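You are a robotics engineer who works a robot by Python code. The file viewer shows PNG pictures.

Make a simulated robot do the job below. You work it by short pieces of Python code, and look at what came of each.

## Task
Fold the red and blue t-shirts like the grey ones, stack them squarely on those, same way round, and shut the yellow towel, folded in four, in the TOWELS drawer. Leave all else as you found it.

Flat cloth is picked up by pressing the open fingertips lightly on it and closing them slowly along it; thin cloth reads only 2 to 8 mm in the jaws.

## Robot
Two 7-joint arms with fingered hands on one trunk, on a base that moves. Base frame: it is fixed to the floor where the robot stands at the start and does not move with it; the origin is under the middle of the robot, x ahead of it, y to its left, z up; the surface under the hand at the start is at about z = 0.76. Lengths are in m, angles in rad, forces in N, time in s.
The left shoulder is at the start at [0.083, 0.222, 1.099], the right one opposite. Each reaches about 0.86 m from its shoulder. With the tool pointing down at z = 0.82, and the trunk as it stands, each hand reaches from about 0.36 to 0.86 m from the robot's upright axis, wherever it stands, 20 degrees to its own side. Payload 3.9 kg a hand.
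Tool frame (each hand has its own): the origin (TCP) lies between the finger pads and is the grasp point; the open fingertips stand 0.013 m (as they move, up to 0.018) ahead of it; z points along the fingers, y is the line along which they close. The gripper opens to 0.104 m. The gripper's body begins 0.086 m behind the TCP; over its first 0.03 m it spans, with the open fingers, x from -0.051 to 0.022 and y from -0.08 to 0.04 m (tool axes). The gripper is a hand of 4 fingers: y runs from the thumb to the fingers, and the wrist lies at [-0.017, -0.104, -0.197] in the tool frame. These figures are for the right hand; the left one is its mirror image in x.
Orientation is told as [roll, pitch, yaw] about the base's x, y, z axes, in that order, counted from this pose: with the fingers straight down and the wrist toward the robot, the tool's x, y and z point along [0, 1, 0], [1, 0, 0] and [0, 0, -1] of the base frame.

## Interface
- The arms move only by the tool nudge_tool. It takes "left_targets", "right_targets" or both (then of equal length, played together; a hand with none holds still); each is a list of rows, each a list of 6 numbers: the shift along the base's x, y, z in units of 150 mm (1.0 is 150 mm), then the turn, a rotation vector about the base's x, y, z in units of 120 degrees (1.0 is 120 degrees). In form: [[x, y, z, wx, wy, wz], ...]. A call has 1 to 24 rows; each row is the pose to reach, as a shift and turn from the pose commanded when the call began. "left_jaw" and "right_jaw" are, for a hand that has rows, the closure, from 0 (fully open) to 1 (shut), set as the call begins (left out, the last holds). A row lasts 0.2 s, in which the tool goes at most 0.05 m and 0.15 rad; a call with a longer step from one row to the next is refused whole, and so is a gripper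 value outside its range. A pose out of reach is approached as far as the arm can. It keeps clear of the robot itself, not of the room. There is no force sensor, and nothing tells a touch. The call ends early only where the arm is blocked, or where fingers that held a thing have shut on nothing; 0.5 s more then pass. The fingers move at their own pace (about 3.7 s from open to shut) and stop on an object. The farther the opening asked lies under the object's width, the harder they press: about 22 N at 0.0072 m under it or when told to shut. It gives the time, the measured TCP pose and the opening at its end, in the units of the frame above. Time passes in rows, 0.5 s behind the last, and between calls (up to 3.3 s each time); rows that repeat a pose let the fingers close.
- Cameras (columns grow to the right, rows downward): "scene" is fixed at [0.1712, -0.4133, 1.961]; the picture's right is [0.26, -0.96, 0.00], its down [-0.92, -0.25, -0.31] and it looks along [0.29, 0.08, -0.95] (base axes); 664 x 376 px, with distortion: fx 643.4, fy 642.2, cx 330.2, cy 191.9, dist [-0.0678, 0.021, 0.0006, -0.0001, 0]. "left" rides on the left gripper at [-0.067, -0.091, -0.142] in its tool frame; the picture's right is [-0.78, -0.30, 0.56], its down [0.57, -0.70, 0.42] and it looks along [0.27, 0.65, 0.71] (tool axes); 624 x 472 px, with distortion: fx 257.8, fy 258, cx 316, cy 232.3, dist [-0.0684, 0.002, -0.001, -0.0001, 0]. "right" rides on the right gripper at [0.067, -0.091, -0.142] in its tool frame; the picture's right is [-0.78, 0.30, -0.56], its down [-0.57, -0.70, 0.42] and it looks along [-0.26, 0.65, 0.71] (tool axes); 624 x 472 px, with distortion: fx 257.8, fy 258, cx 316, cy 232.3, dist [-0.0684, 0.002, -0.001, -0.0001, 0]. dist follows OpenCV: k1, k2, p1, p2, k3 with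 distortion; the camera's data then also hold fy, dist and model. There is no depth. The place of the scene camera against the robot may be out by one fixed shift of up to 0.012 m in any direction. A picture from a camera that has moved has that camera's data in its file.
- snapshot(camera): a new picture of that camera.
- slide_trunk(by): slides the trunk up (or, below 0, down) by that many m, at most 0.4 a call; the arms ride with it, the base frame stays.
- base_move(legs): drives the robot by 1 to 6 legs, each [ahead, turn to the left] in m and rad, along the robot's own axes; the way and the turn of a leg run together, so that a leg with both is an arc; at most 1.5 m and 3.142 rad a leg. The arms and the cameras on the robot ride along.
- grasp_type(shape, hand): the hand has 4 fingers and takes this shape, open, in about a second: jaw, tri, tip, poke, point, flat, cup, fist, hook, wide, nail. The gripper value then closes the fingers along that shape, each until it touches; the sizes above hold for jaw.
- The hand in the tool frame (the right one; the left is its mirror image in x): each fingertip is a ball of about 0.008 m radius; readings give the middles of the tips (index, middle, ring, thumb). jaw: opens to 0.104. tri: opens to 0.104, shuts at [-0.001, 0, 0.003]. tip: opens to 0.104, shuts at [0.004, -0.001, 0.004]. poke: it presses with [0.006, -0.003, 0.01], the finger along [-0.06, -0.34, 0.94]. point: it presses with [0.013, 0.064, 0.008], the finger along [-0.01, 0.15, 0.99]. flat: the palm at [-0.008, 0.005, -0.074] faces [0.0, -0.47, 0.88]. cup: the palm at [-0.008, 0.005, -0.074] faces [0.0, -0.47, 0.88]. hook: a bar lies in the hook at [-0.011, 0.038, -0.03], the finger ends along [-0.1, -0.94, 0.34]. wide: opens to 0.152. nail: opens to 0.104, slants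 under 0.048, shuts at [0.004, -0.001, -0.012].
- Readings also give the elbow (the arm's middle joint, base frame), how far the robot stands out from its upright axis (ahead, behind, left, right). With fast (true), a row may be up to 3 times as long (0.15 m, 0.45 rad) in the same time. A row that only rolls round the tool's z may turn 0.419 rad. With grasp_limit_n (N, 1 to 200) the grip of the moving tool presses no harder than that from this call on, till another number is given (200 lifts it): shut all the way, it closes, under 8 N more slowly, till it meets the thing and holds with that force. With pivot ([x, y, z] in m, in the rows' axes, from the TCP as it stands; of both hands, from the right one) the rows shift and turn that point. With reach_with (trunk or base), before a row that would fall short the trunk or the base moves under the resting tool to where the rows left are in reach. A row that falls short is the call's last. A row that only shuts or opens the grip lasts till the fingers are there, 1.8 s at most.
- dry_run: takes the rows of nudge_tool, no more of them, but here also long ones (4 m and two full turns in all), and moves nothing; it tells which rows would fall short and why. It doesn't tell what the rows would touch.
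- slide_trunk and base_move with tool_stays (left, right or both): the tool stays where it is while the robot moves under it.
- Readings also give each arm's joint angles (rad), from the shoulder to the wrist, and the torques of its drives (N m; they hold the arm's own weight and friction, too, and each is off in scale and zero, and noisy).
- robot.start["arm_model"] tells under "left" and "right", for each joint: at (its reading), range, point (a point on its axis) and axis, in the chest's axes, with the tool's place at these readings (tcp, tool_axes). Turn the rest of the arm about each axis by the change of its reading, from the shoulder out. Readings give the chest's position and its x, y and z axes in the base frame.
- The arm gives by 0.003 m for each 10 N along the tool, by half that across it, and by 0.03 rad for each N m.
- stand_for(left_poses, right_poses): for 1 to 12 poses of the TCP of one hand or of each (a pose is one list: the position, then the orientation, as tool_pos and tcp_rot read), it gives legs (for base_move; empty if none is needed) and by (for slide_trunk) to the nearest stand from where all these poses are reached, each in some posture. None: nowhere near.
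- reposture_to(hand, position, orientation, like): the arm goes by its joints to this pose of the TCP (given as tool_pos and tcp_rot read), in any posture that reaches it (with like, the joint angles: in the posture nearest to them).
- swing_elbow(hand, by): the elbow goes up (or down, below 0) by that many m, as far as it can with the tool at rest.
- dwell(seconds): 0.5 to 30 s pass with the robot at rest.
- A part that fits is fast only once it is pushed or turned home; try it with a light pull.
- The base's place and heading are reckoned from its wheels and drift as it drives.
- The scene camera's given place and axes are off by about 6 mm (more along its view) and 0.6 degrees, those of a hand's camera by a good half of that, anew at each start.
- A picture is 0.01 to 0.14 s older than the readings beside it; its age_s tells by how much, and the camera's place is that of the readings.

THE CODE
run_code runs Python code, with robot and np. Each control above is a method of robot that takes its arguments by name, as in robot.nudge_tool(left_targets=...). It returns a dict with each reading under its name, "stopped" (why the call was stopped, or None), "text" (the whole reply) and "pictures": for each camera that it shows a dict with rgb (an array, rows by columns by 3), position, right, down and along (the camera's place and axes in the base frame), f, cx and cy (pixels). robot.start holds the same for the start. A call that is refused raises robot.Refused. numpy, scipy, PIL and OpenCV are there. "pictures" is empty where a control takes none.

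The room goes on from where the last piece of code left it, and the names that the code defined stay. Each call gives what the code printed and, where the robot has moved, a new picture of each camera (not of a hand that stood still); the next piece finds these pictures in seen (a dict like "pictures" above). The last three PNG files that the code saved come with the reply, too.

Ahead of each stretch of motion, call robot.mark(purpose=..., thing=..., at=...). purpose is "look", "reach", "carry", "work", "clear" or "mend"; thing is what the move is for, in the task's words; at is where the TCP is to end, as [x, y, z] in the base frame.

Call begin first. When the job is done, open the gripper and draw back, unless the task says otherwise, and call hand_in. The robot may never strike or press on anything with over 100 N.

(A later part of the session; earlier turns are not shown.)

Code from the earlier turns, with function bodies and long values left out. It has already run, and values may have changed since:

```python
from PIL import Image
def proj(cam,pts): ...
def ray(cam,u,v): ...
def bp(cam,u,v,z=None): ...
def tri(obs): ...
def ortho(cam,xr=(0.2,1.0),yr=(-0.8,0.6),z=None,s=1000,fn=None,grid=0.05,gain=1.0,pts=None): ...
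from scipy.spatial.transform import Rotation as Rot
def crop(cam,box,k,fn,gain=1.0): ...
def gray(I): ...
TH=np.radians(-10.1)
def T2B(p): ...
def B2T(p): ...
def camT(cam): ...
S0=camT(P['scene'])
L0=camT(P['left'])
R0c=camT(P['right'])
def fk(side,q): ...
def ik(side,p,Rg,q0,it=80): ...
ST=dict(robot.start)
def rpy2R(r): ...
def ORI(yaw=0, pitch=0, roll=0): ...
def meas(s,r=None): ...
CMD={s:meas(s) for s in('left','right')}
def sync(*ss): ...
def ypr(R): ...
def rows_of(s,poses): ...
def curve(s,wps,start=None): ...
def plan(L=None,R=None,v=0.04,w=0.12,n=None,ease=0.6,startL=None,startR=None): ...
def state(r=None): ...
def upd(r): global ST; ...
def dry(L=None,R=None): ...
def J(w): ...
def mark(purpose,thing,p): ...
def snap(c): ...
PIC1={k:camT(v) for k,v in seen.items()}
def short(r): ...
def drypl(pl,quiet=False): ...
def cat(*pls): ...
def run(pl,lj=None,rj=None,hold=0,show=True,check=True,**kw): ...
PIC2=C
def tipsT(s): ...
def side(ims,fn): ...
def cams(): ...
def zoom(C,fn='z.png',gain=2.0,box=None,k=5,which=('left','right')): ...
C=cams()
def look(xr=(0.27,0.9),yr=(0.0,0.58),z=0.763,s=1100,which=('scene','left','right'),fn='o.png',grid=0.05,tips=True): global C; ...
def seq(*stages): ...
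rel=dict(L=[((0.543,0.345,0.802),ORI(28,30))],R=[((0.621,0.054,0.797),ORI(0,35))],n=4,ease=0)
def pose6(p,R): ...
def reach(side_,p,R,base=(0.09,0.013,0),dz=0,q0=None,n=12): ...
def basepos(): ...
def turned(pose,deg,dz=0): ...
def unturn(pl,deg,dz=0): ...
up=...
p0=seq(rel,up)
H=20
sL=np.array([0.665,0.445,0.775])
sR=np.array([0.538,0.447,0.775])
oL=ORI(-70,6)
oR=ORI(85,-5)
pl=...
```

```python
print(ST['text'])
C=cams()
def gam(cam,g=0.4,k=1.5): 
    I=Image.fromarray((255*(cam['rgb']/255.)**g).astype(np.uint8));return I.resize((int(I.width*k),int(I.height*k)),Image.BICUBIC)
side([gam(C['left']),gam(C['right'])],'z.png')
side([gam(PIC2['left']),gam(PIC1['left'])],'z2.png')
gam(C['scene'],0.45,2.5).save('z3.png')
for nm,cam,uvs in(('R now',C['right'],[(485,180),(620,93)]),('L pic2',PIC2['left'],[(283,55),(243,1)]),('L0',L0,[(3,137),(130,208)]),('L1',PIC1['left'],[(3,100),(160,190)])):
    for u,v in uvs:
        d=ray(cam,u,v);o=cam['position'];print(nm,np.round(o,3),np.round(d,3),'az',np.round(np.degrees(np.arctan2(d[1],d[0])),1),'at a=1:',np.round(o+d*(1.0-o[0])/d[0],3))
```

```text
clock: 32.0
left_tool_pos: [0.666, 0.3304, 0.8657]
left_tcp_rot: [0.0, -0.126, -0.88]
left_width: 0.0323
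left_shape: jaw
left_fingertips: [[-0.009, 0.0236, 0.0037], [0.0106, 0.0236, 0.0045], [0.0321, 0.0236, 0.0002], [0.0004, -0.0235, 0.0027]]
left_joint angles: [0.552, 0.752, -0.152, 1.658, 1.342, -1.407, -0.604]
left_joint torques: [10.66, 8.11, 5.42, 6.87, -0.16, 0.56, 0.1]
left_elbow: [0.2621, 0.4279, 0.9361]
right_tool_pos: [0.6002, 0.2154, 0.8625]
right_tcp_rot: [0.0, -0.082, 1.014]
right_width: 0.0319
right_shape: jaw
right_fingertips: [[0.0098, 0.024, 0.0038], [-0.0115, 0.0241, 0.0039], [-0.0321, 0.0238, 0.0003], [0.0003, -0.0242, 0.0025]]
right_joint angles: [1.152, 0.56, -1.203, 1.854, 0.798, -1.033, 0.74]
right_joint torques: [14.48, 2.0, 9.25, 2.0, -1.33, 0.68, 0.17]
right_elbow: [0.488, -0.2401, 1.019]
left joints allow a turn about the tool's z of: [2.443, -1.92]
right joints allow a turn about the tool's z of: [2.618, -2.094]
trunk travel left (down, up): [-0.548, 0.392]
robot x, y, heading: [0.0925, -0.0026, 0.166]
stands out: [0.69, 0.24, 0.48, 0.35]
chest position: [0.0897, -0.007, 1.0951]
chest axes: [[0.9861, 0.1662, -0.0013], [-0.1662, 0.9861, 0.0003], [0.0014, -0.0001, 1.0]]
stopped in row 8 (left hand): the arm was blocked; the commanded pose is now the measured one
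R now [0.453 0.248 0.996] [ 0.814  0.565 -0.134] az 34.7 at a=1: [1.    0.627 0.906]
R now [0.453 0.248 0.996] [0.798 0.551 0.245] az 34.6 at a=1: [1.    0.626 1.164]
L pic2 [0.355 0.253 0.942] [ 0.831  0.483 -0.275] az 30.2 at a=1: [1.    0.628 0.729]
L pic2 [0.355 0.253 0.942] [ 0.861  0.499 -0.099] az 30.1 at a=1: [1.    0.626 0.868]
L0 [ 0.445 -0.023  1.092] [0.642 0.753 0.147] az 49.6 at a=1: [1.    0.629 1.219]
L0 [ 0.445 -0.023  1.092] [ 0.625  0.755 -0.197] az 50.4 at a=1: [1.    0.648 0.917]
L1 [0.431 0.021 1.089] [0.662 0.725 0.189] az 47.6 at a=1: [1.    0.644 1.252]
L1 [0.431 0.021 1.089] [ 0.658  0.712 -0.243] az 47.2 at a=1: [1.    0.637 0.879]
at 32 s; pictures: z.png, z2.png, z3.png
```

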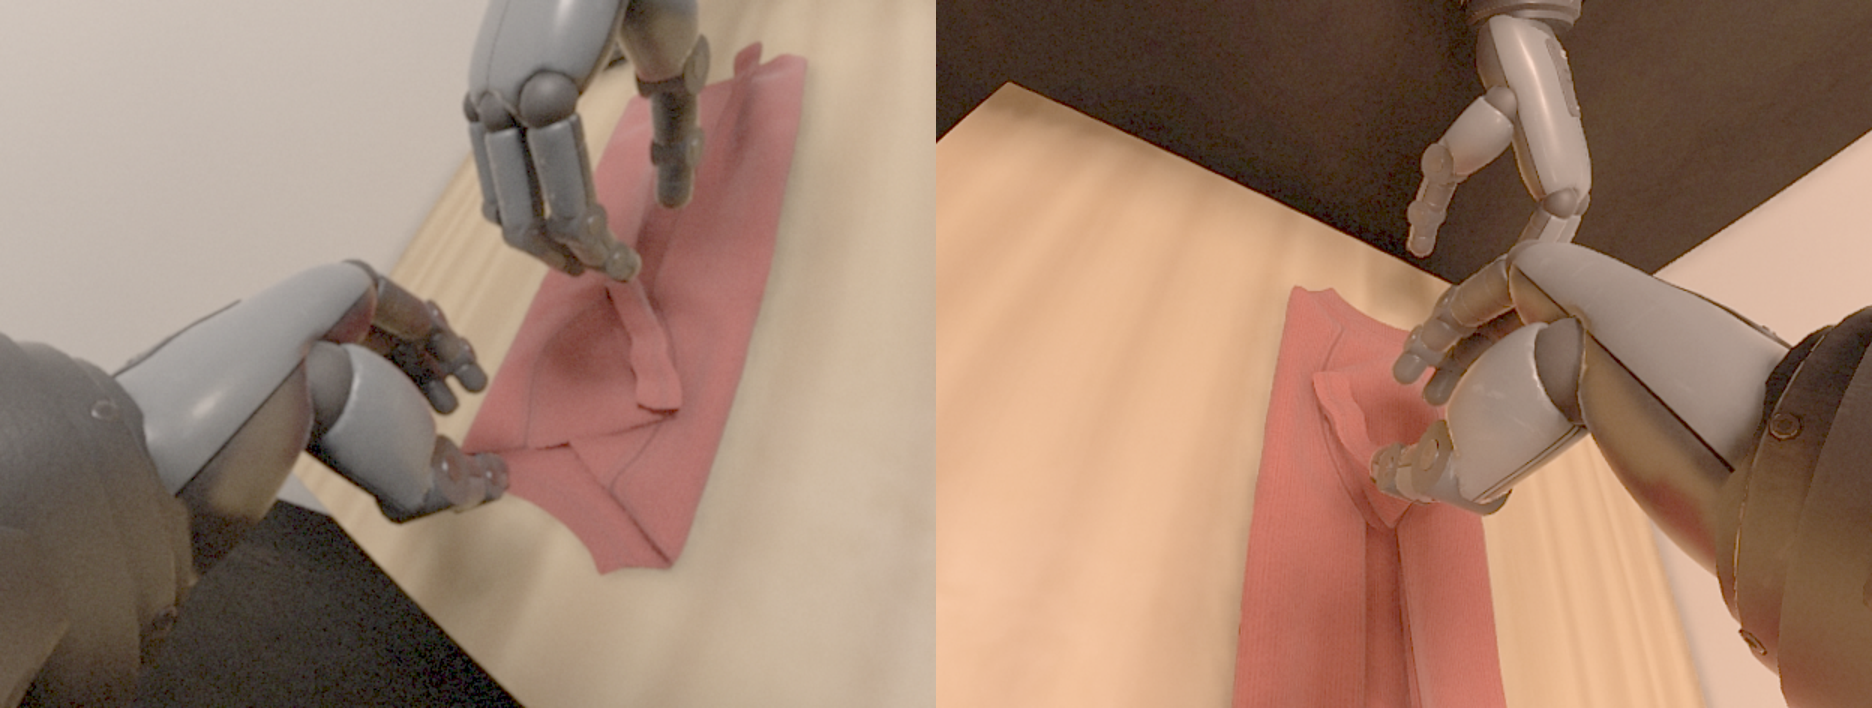

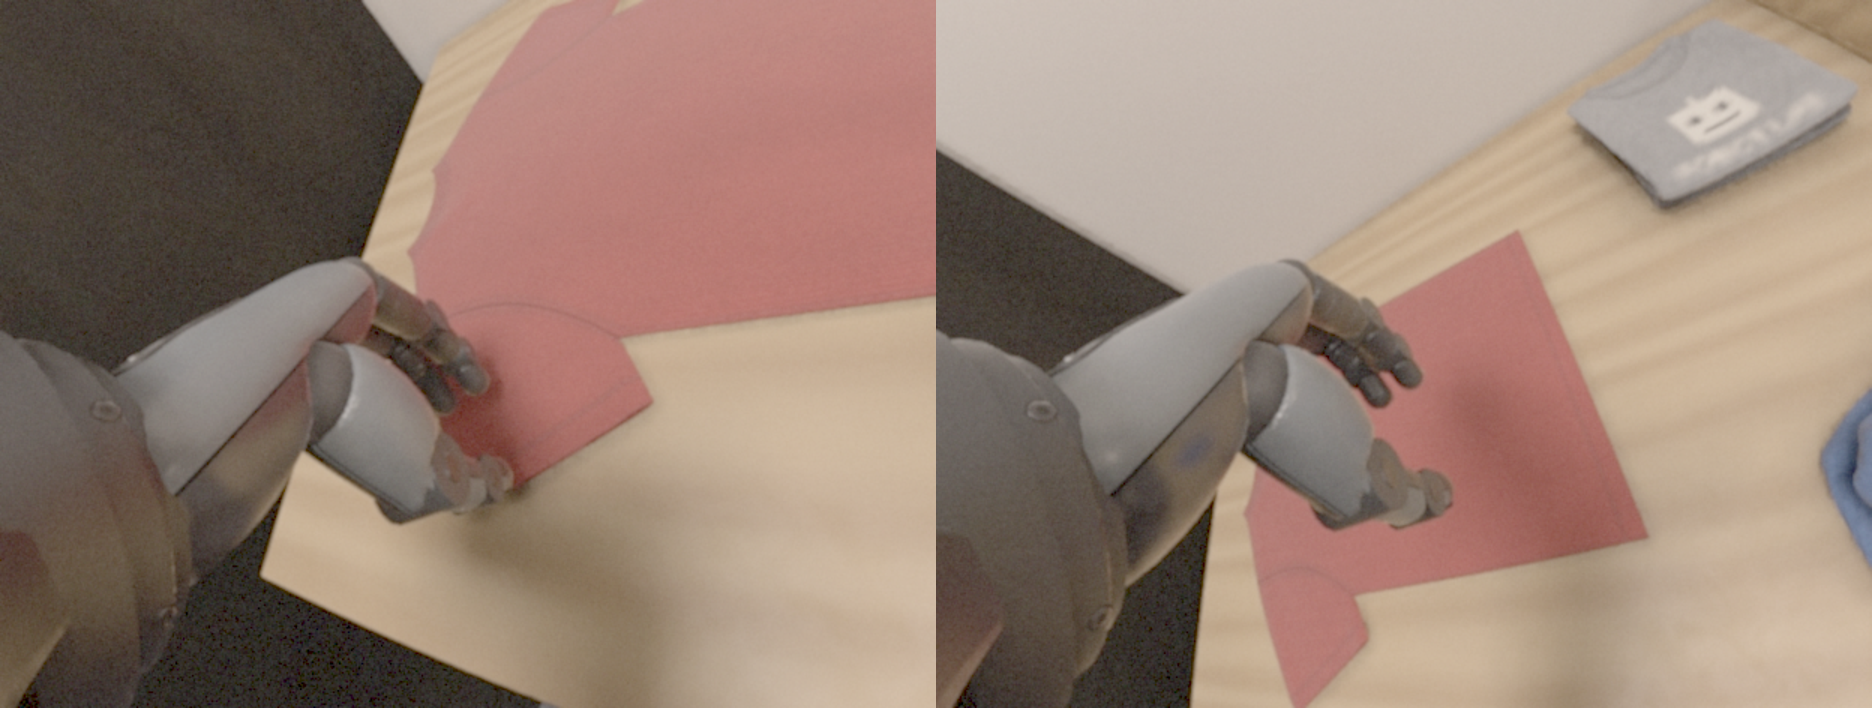

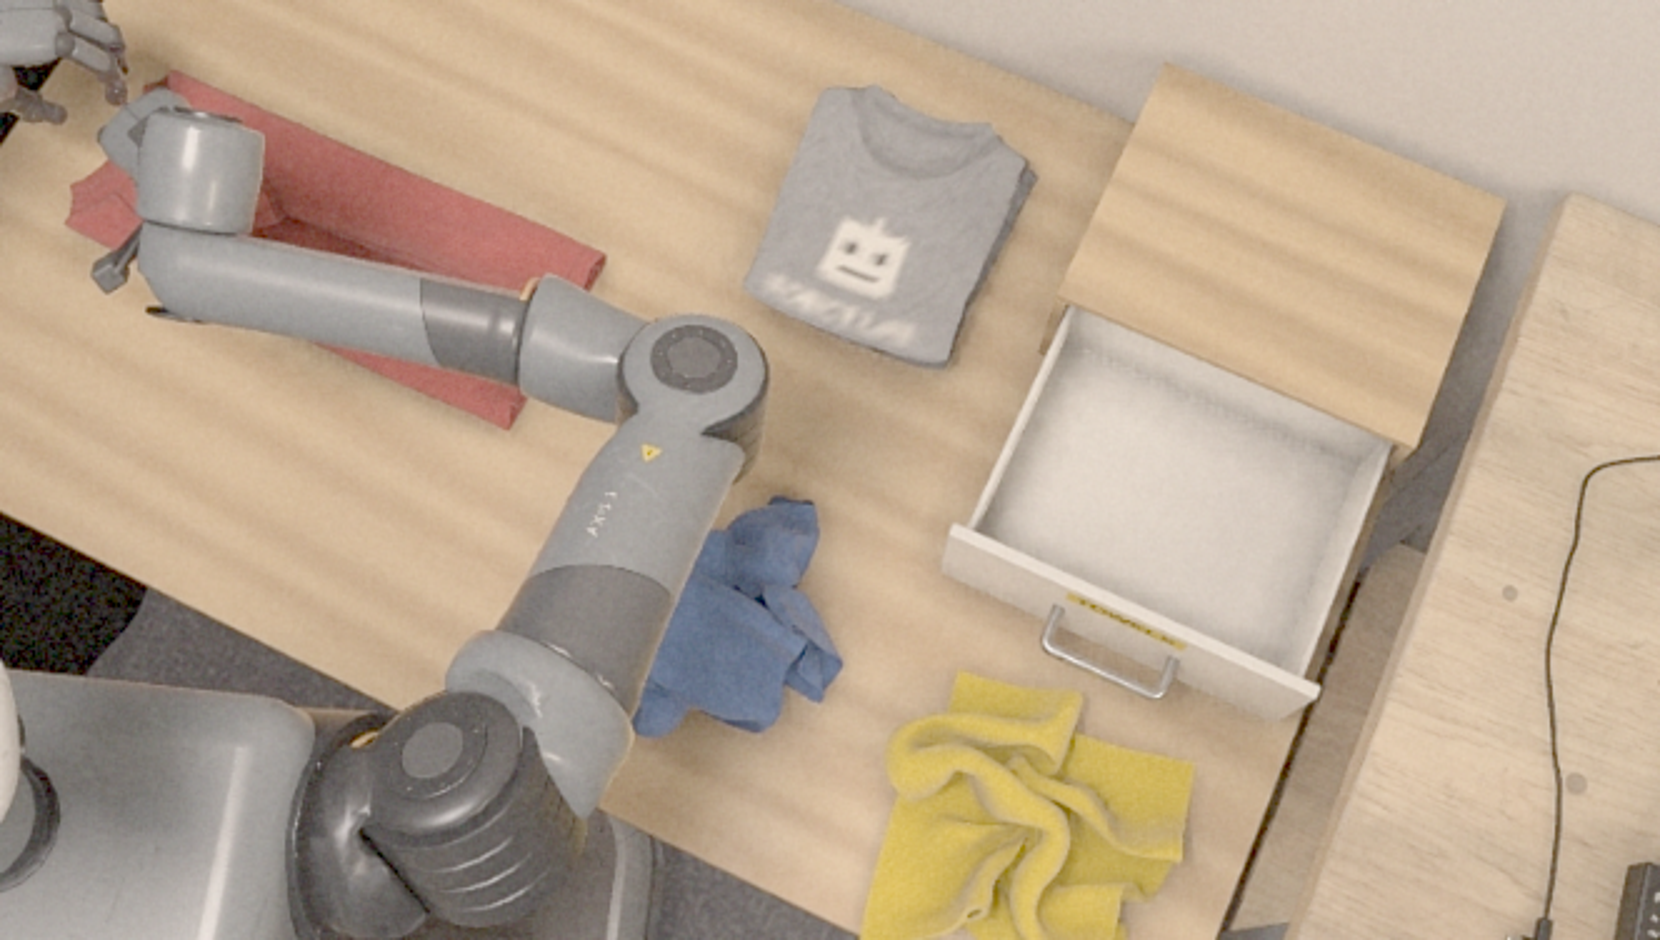

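```python
S1=PIC1['scene'];R1=PIC1['right']
print('drawer front top-left',tri([(S0,380.8,209.5),(R0c,258.5,225),(R1,318,277)][:2]))
print('drawer front top-right',tri([(S0,527.5,274.5),(R0c,418.5,374),(R1,458.5,403)]))
print('cab top far-left',tri([(S0,466,24.7),(R0c,366.5,118),(R1,392,143)]))
print('cab top near-left',tri([(S0,423,117.5),(R0c,328,154)]))
side([crop(R0c,(210,100,440,400),3,None,1.3),crop(R1,(260,130,490,430),3,None,1.3)],'z.png')
ortho(S1,xr=(0.25,1.02),yr=(-0.75,0.0),s=1400,fn='o.png',gain=1.2)
```

```text
drawer front top-left (array([ 0.5651311 , -0.3203721 ,  0.87439514]), [array([-0.7, -0.4]), array([1., 1.])])
drawer front top-right (array([ 0.56730593, -0.597632  ,  0.871455  ]), [array([-0.1,  0.1]), array([0.4, 0.8]), array([-0.3, -0.8])])
cab top far-left (array([ 0.98093964, -0.31650161,  0.87388661]), [array([-1.6, -0.7]), array([0.8, 1.2]), array([ 0.2, -0. ])])
cab top near-left (array([ 0.75940804, -0.31743273,  0.87679036]), [array([-1.5, -0.7]), array([1.3, 1.5])])
at 32 s; pictures: z.png, o.png
```

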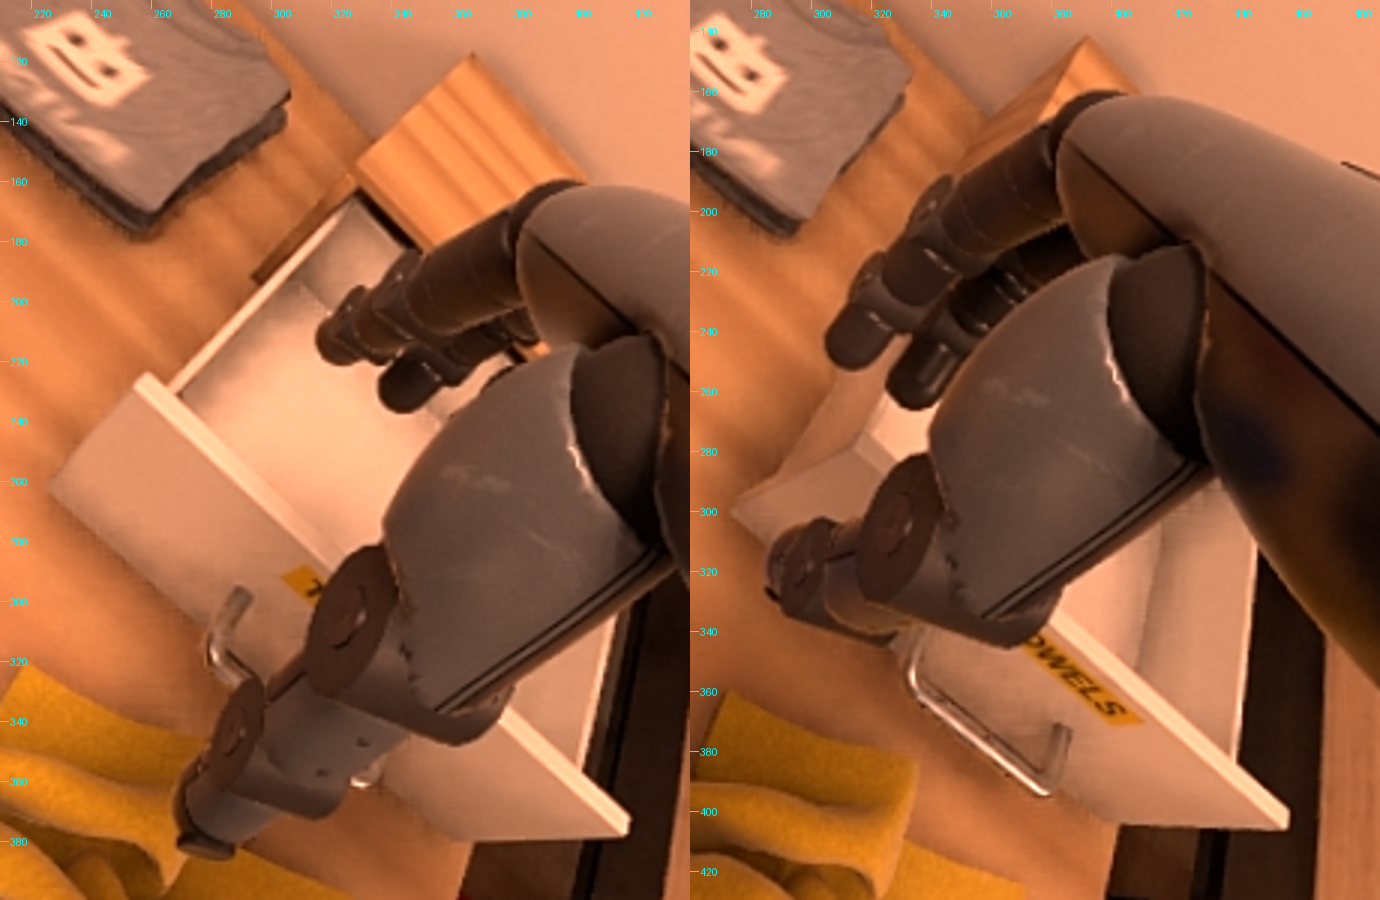

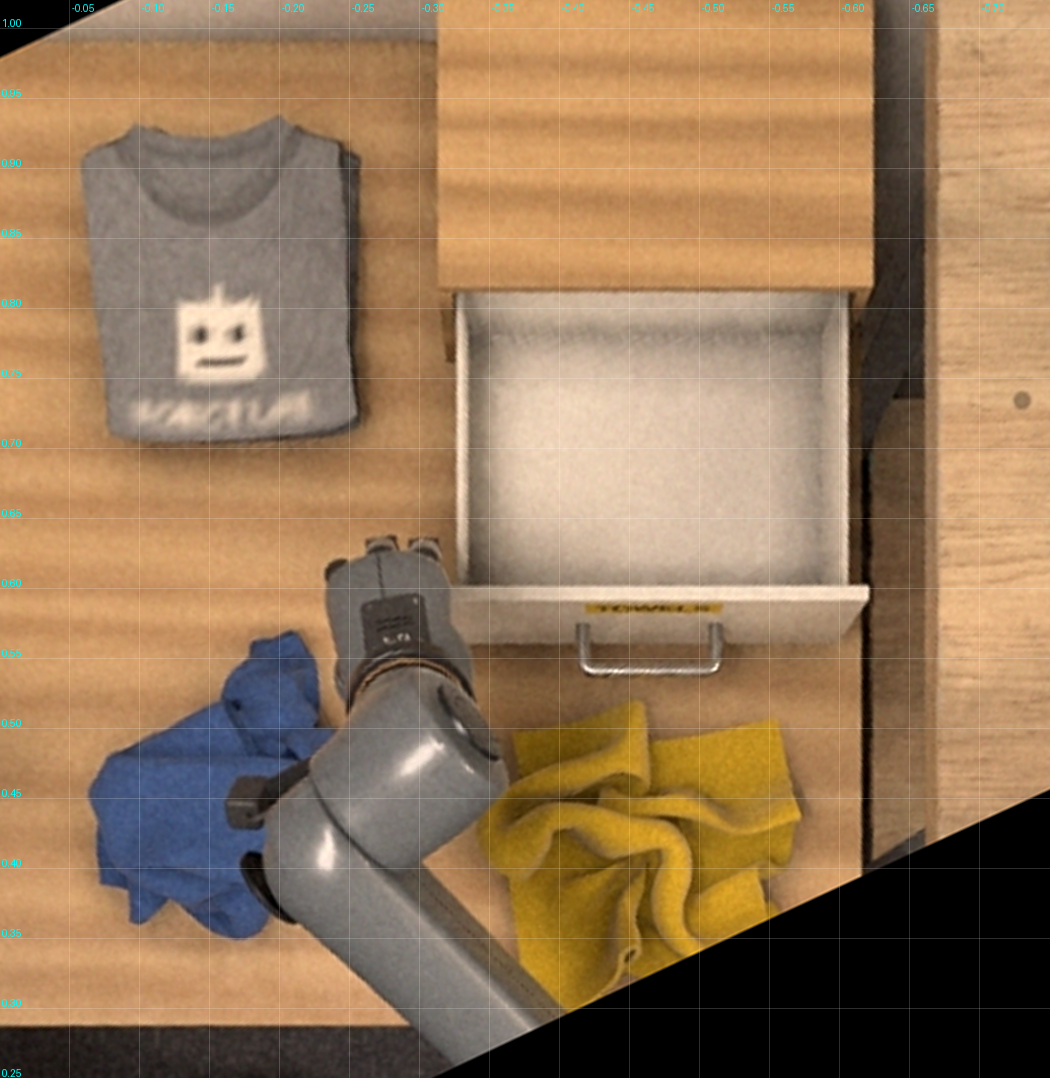

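```python
BOX={'panel':((-0.6,0.60,0),(0.98,1.2,2.2)),'wall':((1.0,-2,0),(1.2,2,2.5)),'table':((0.287,-0.617,0.70),(0.99,0.56,0.76)),
     'cab':((0.76,-0.60,0.76),(0.985,-0.317,0.877)),'drawer':((0.525,-0.60,0.76),(0.76,-0.319,0.874)),'bench':((0.2,-1.5,0),(1.0,-0.63,0.92)),
     'stack':((0.69,-0.26,0.76),(0.91,-0.07,0.80))}
def dbox(p,b):
    lo,hi=np.array(b[0]),np.array(b[1]);d=np.maximum(lo-p,p-hi)
    return np.linalg.norm(np.maximum(d,0))+min(d.max(),0)
def room(pl,lim=0.03,base=None,dz=0,skip=()):
    c,h=basepos() if base is None else (np.array([base[0],base[1],0]),base[2])
    Rb=Rot.from_euler('z',h,degrees=True).as_matrix();o=np.array([c[0],c[1],ST['chest position'][2]+dz]);worst={}
    for s,x in pl.items():
        q=np.array(ST[s+'_joint angles']);m=-1 if s=='left' else 1
        for i,(p,R) in enumerate(x):
            q,e,pts=ik(s,Rb.T@(np.array(p)-o),Rb.T@R,q,it=30);pts=pts@Rb.T+o
            T=lambda v:np.array(p)+R@(np.array(v)*[m,1,1])
            wr=T((-0.017,-0.104,-0.197))
            sp=[('wrist',wr,0.07),('cam',T((0.067,-0.091,-0.142)),0.028),('palm',T((-0.013,-0.03,-0.11)),0.045),('knuck',T((-0.035,0.03,-0.07)),0.02),('knuck',T((0.01,0.03,-0.07)),0.02),('elbow',pts[3],0.07),('fore',(pts[3]+wr)/2,0.05)]
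            for n,pp,rr in sp:
                for bn,b in BOX.items():
                    if bn in skip: continue
                    d=dbox(pp,b)-rr
                    if d<lim and d<worst.get((s,n,bn),(9,))[0]: worst[(s,n,bn)]=(round(float(d),3),i)
    if worst:print('  near:',worst)
    return worst
hR=np.array([0.595,0.072,0.774]);oH=ORI(85,0)
sL=np.array([0.665,0.380,0.775]);sR=np.array([0.538,0.382,0.775]);oL=ORI(-70,6);oR=ORI(85,-5)
pa=plan(R=[((0.58,0.14,0.845),ORI(80,2)),(hR+[0,0.005,0.03],oH),(hR,oH)],L=[((0.64,0.41,0.86),ORI(-50,6)),((0.655,0.395,0.853),ORI(-58,6)),((0.66,0.39,0.85),ORI(-60,6))])
pb=plan(R=[(hR+[0,-0.065,0],oH)],L=[pa['left'][-1]],startL=pa['left'][-1],startR=pa['right'][-1],v=0.012)
pc=seq(dict(L=[((0.66,0.39,0.85),ORI(-60,6)),((0.665,0.382,0.83),oL),(sL+[0,0,0.035],oL)],R=[((0.59,0.02,0.825),oH),((0.545,0.28,0.84),oR),(sR+[0,0,0.035],oR)],startL=pb['left'][-1],startR=pb['right'][-1]),dict(L=[(sL,oL)],R=[(sR,oR)],n=3))
print(drypl(cat(pa,pb)),drypl(cat(pa,pb,pc)));room(cat(pa,pb,pc),0.06)
```

```text
True True
  near: {('left', 'wrist', 'panel'): (-0.006, 0), ('left', 'elbow', 'panel'): (0.059, 0), ('left', 'fore', 'panel'): (0.047, 0)}
at 32 s; pictures: scene
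```

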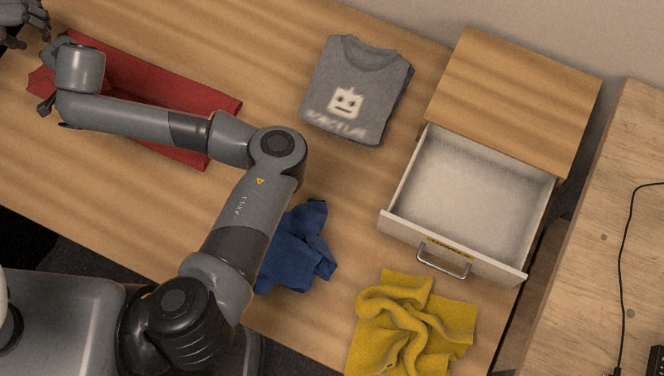

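```python
pa=plan(R=[((0.58,0.16,0.845),ORI(80,2)),(hR+[0,0.005,0.03],oH),(hR,oH)],L=[((0.62,0.39,0.86),ORI(-42,6)),((0.645,0.378,0.853),ORI(-52,6)),((0.65,0.376,0.85),ORI(-54,6))],ease=1)
room(pa,0.05)
mark('mend','red t-shirt',hR+[0,-0.07,0])
r=run(pa)
pb=plan(R=[(hR+[0,-0.07,0],oH)],v=0.013)
r=run(pb)
look(xr=(0.42,0.8),yr=(-0.1,0.5))
```

```text
near: {('left', 'wrist', 'panel'): (-0.002, 0), ('left', 'fore', 'panel'): (0.048, 0)}
rows 10
left at [0.6487 0.3755 0.8503] [-53.8   5.9   0. ] err mm [-1.3 -0.5  0.3] w 0.0323 elbow [0.25  0.439 0.951] 
   q [0.766, 0.613, -0.319, 1.428, 1.367, -1.442, -0.777] tq [12.41, 6.62, 5.3, 7.32, -0.04, 0.5, 0.09] 
   tips [[-0.009, 0.0236, 0.0037], [0.0106, 0.0236, 0.0045], [0.0321, 0.0236, 0.0002], [0.0004, -0.0235, 0.0027]]
right at [0.5935 0.0723 0.7759] [84.9  0.2  0.1] err mm [-1.5  0.3  1.9] w 0.0319 elbow [ 0.468 -0.349  1.055] 
   q [0.85, 1.251, -1.154, 2.152, 1.316, -0.71, -0.072] tq [10.96, 6.05, 7.33, 1.33, -0.82, 0.46, 0.2] 
   tips [[0.0098, 0.024, 0.0038], [-0.0115, 0.0241, 0.0039], [-0.0321, 0.0238, 0.0003], [0.0003, -0.0242, 0.0025]]
t 34.5 stopped None chest [0.0882, -0.0069, 1.0944] base [0.0925, -0.0026, 0.166]
rows 7
left at [0.6488 0.376  0.8501] [-53.7   5.9   0. ] err mm [-1.2  0.   0.1] w 0.0323 elbow [0.25  0.439 0.951] 
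   q [0.764, 0.613, -0.318, 1.428, 1.367, -1.442, -0.775] tq [12.77, 6.37, 5.13, 7.28, 0.1, 0.44, 0.05] 
   tips [[-0.009, 0.0236, 0.0037], [0.0106, 0.0236, 0.0045], [0.0321, 0.0236, 0.0002], [0.0004, -0.0235, 0.0027]]
right at [0.5935 0.0022 0.7759] [84.8  0.3  0. ] err mm [-1.5  0.2  1.9] w 0.0306 elbow [ 0.432 -0.391  1.09 ] 
   q [0.764, 1.47, -1.103, 2.229, 1.508, -0.634, -0.276] tq [8.95, 7.84, 6.55, 0.45, -0.6, 0.28, 0.06] 
   tips [[0.0098, 0.024, 0.0038], [-0.0115, 0.0241, 0.0039], [-0.0321, 0.0238, 0.0003], [0.0003, -0.0242, 0.0025]]
t 36.3 stopped None chest [0.0883, -0.0066, 1.0944] base [0.0925, -0.0026, 0.166]
at 36 s; pictures: scene, right, left, o.png
```

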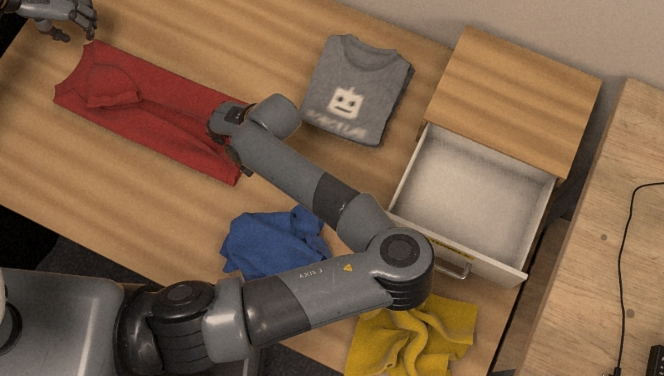

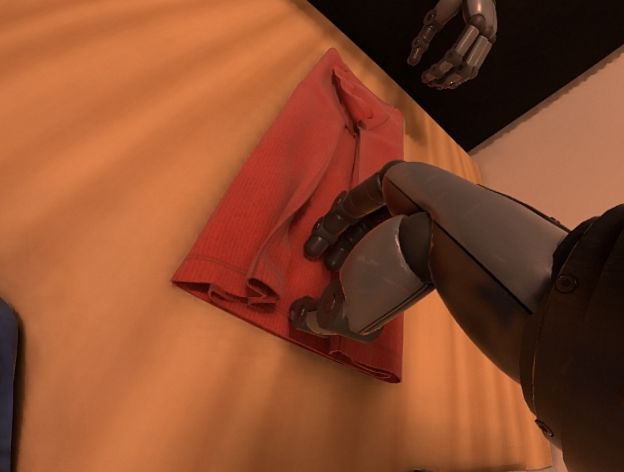

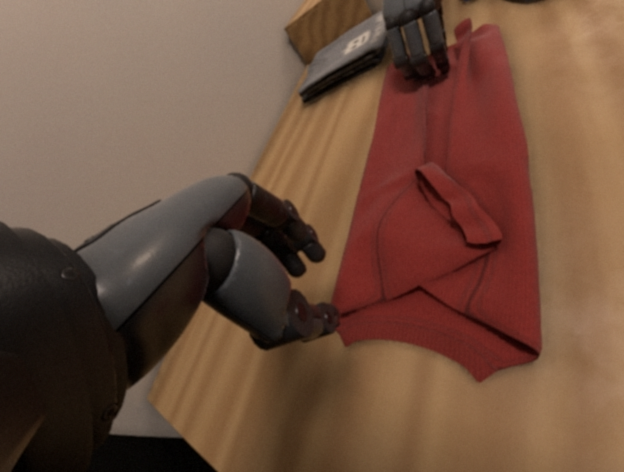

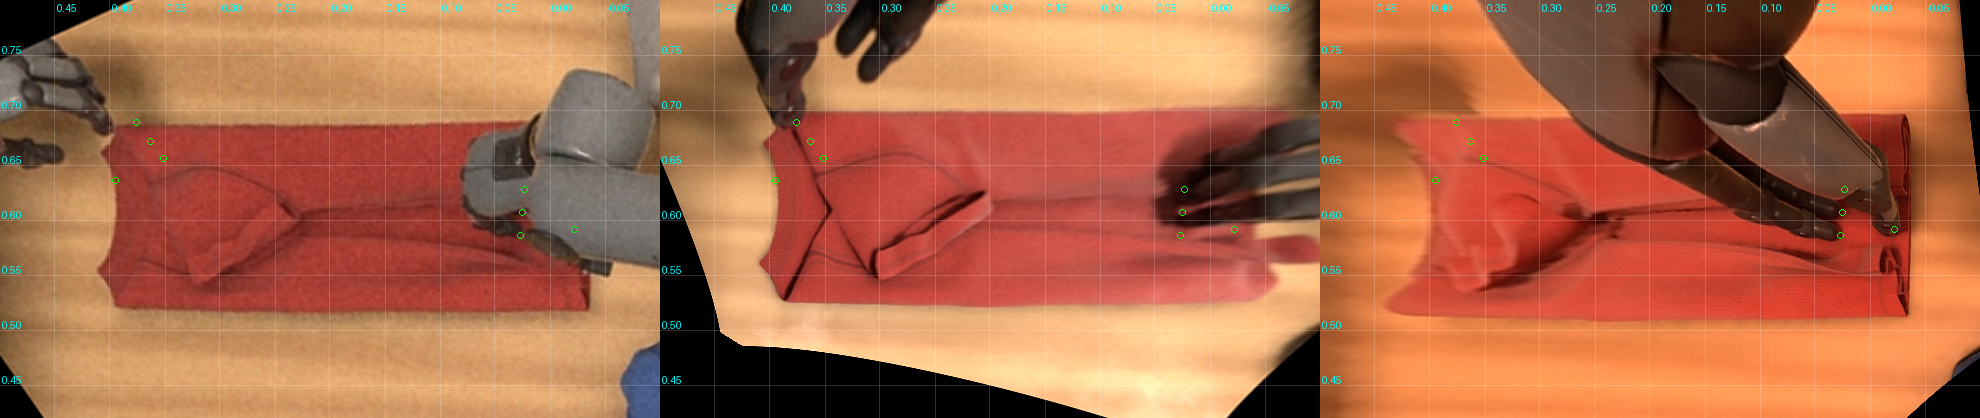

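```python
sL=np.array([0.668,0.378,0.775]);sR=np.array([0.537,0.380,0.775]);oL=ORI(-63,6);oR=ORI(85,-5)
mark('reach','red t-shirt',sL)
pc=seq(dict(L=[((0.652,0.376,0.849),ORI(-55,6)),((0.666,0.378,0.825),oL),(sL+[0,0,0.035],oL)],R=[((0.59,0.02,0.825),oH),((0.545,0.28,0.84),oR),(sR+[0,0,0.035],oR)]),dict(L=[(sL,oL)],R=[(sR,oR)],n=3))
room(pc,0.04)
r=run(pc)
C=cams();zoom(C,gain=1.8)
```

```text
near: {('left', 'wrist', 'panel'): (0.034, 16)}
rows 17
left at [0.6662 0.3787 0.7796] [-62.8   5.9   0. ] err mm [-1.8  0.7  4.6] w 0.0332 elbow [0.282 0.414 0.958] 
   q [0.859, 0.508, -0.38, 1.075, 1.407, -1.431, -1.119] tq [11.04, 5.04, 1.85, 5.68, -0.04, 0.13, -0.03] 
   tips [[-0.009, 0.0236, 0.0037], [0.0106, 0.0236, 0.0045], [0.0321, 0.0236, 0.0002], [-0.0005, -0.0238, 0.0026]]
right at [0.5352 0.3799 0.7767] [85.2 -5.   0. ] err mm [-1.8 -0.1  1.7] w 0.0312 elbow [ 0.498 -0.055  1.017] 
   q [1.257, 0.239, -1.314, 1.363, 1.131, -0.925, 0.258] tq [15.71, 2.34, 7.87, 1.69, -0.94, 0.44, 0.13] 
   tips [[0.0098, 0.024, 0.0038], [-0.0115, 0.0238, 0.0036], [-0.0321, 0.0238, 0.0003], [0.0003, -0.0242, 0.0025]]
t 40.5 stopped None chest [0.0877, -0.0069, 1.0947] base [0.0925, -0.0026, 0.166]
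at 41 s; pictures: scene, right, left, z.png
```

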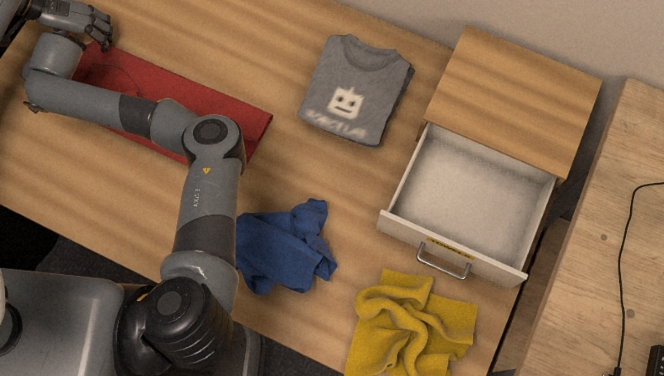

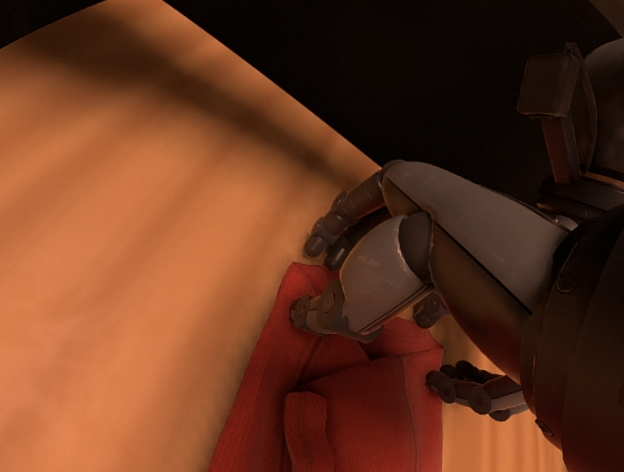

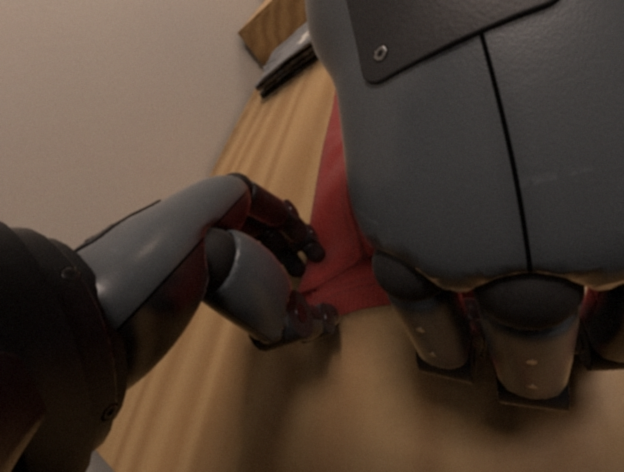

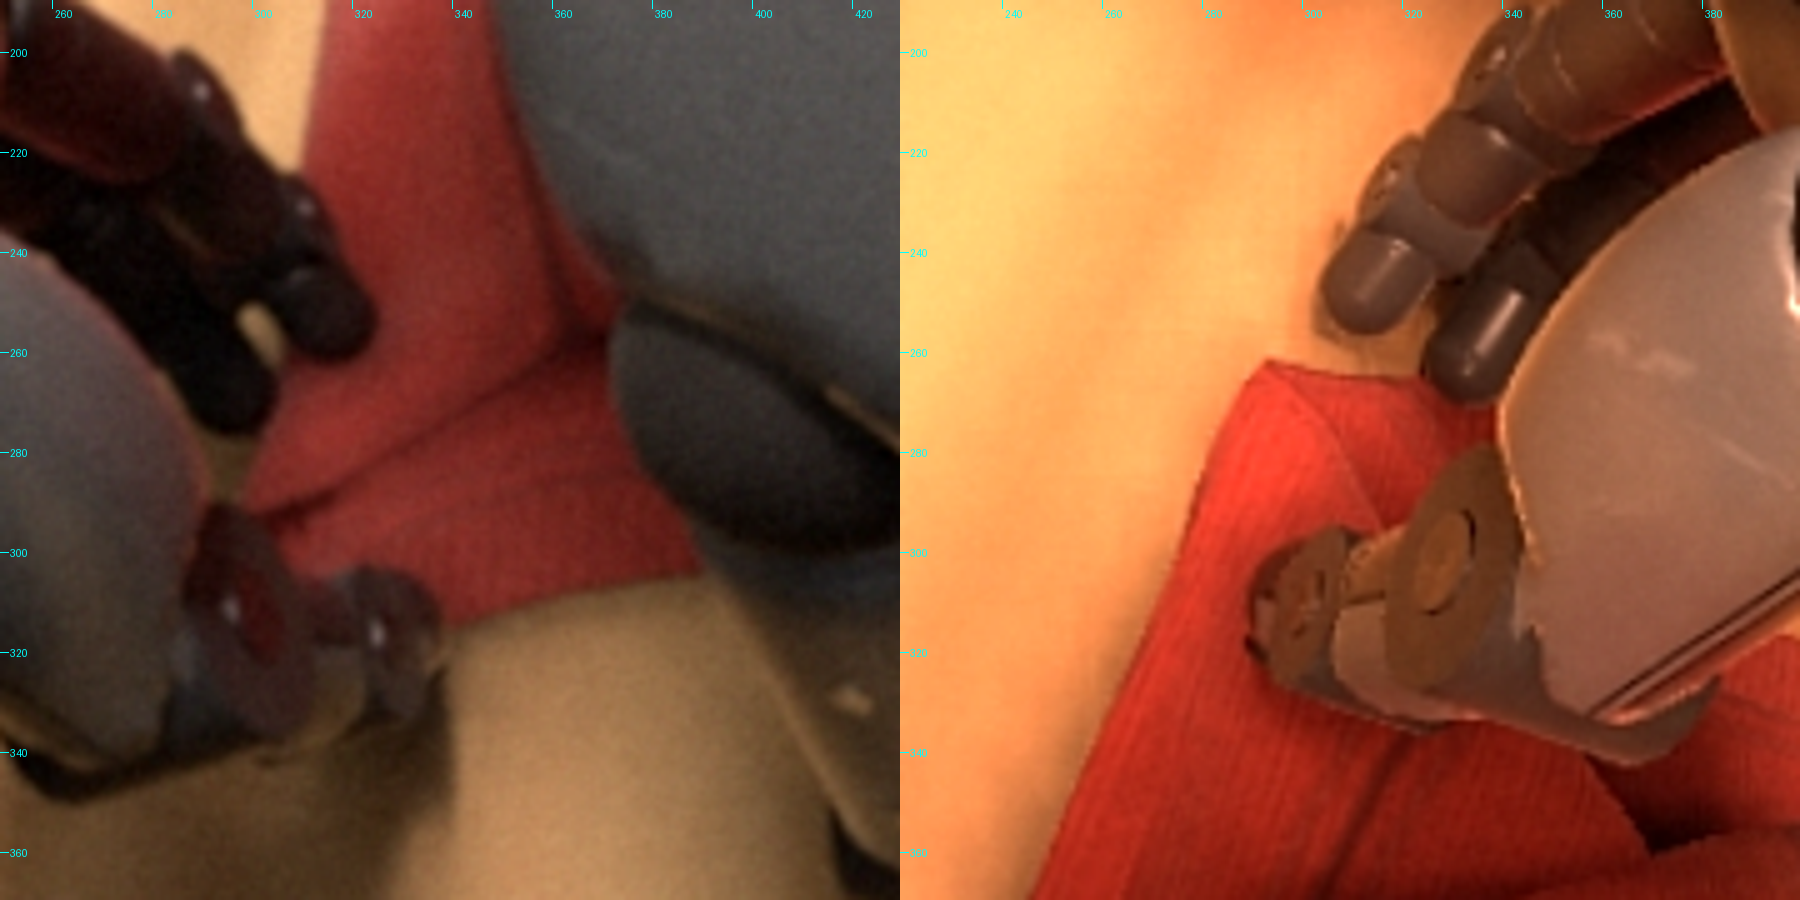

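```python
def TX(deg,R): return Rot.from_euler('x',deg,degrees=True).as_matrix()@R
sL2=np.array([0.670,0.371,0.776]);sR2=np.array([0.537,0.372,0.774])
mark('work','red t-shirt',(0.67,-0.003,0.797))
def both(lst): return dict(L=[((0.670,b,z+0.002),TX(t,oL)) for b,z,t in lst],R=[((0.537,b+0.001,z),TX(t,oR)) for b,z,t in lst])
p1=plan(L=[(sL2,oL)],R=[(sR2,oR)],n=6,ease=0)
p2=plan(**both([(0.355,0.805,2),(0.30,0.85,8)]),startL=p1['left'][-1],startR=p1['right'][-1],v=0.025)
p3=plan(**both([(0.20,0.873,17),(0.09,0.857,27),(0.02,0.817,33),(-0.003,0.797,35)]),startL=p2['left'][-1],startR=p2['right'][-1],v=0.03)
print(drypl(cat(p1,p2,p3)));room(cat(p1,p2,p3),0.04)
r=run(cat(p1,p2),lj=1,rj=1)
C=cams();zoom(C,gain=1.8)
```

```text
True
  near: {('left', 'wrist', 'panel'): (0.035, 0), ('left', 'knuck', 'stack'): (0.029, 23)}
rows 11
left at [0.6685 0.2997 0.8525] [-62.8  -1.1   4. ] err mm [-1.5 -0.3  0.5] w 0.0 elbow [0.285 0.412 0.958] 
   q [0.871, 0.503, -0.466, 1.436, 1.253, -1.473, -0.763] tq [12.87, 4.46, 5.52, 6.5, -0.09, 0.51, -0.07] 
   tips [[-0.0064, 0.0051, 0.0047], [0.0114, 0.0038, 0.0036], [0.0287, -0.0001, 0.0018], [0.0013, -0.0096, 0.0047]]
right at [0.5364 0.3007 0.8508] [85.1  3.1  0.6] err mm [-0.6 -0.3  0.8] w 0.0 elbow [ 0.527 -0.166  1.03 ] 
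   q [1.168, 0.627, -1.206, 1.868, 1.08, -0.92, 0.363] tq [15.27, 1.81, 8.79, 1.49, -1.01, 0.62, 0.15] 
   tips [[0.0074, 0.004, 0.004], [-0.0112, 0.0051, 0.0043], [-0.0287, -0.0002, 0.0005], [-0.0026, -0.0076, 0.0029]]
t 43.2 stopped None chest [0.0883, -0.0068, 1.0948] base [0.0925, -0.0026, 0.166]
at 43 s; pictures: scene, right, left, z.png
```

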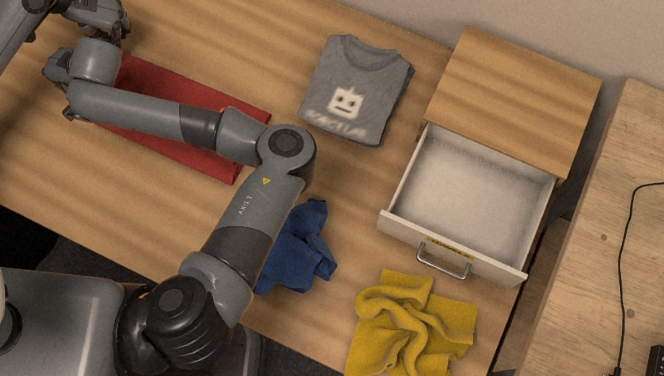

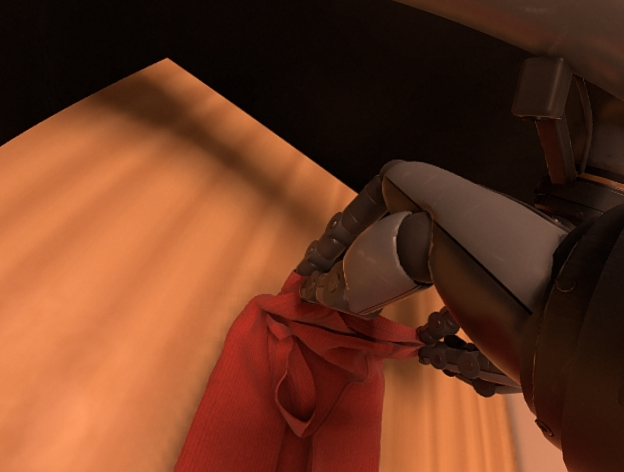

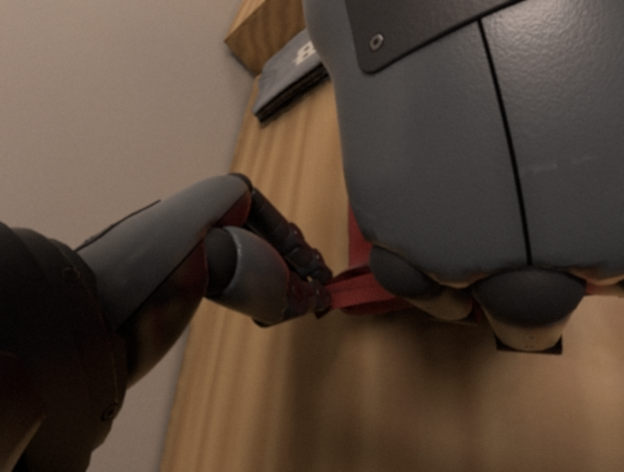

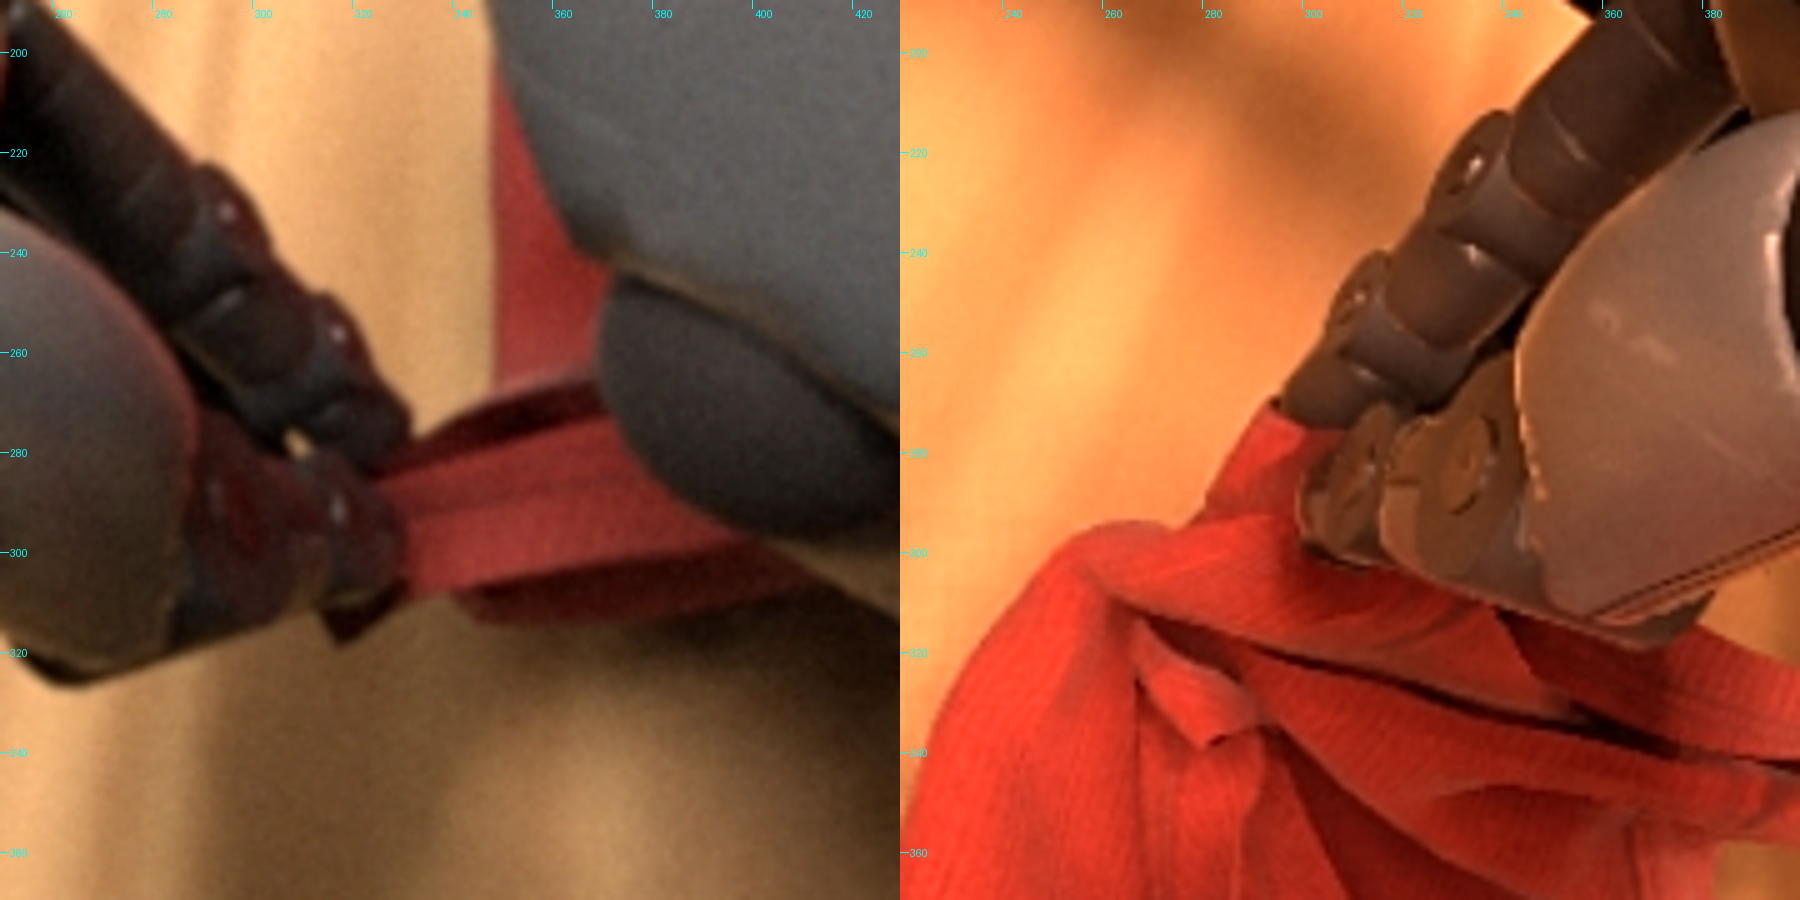

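```python
p3=plan(**both([(0.20,0.875,15),(0.09,0.860,23),(0.02,0.822,27),(-0.003,0.800,28)]),v=0.03)
room(p3,0.04)
r=run(p3)
look(xr=(0.42,0.8),yr=(-0.15,0.35),z=0.775,s=1300)
```

```text
near: {('left', 'knuck', 'stack'): (0.039, 12)}
rows 13
left at [ 0.6685 -0.0032  0.8023] [-61.3 -19.   12.9] err mm [-1.5 -0.2  0.3] w 0.0 elbow [0.368 0.251 0.998] 
   q [1.218, -0.01, -1.1, 1.196, 0.925, -1.314, -0.175] tq [11.35, 0.98, 5.67, 5.24, -1.27, 0.46, 0.07] 
   tips [[-0.0064, 0.0051, 0.0047], [0.0114, 0.0038, 0.0036], [0.0287, -0.0001, 0.0018], [0.0013, -0.0096, 0.0047]]
right at [ 0.5356 -0.0027  0.8008] [84.6 23.2  2.4] err mm [-1.4 -0.7  0.8] w 0.0 elbow [ 0.374 -0.43   1.114] 
   q [0.307, 1.667, -0.695, 2.33, 2.384, -0.342, -1.117] tq [7.9, 8.41, 6.32, 1.28, -0.19, 0.19, 0.19] 
   tips [[0.0073, 0.0034, 0.0037], [-0.0111, 0.0053, 0.0051], [-0.0287, -0.0002, 0.0005], [-0.0026, -0.0076, 0.0029]]
t 48.6 stopped None chest [0.0884, -0.007, 1.0947] base [0.0925, -0.0026, 0.166]
at 49 s; pictures: scene, right, left, o.png
```

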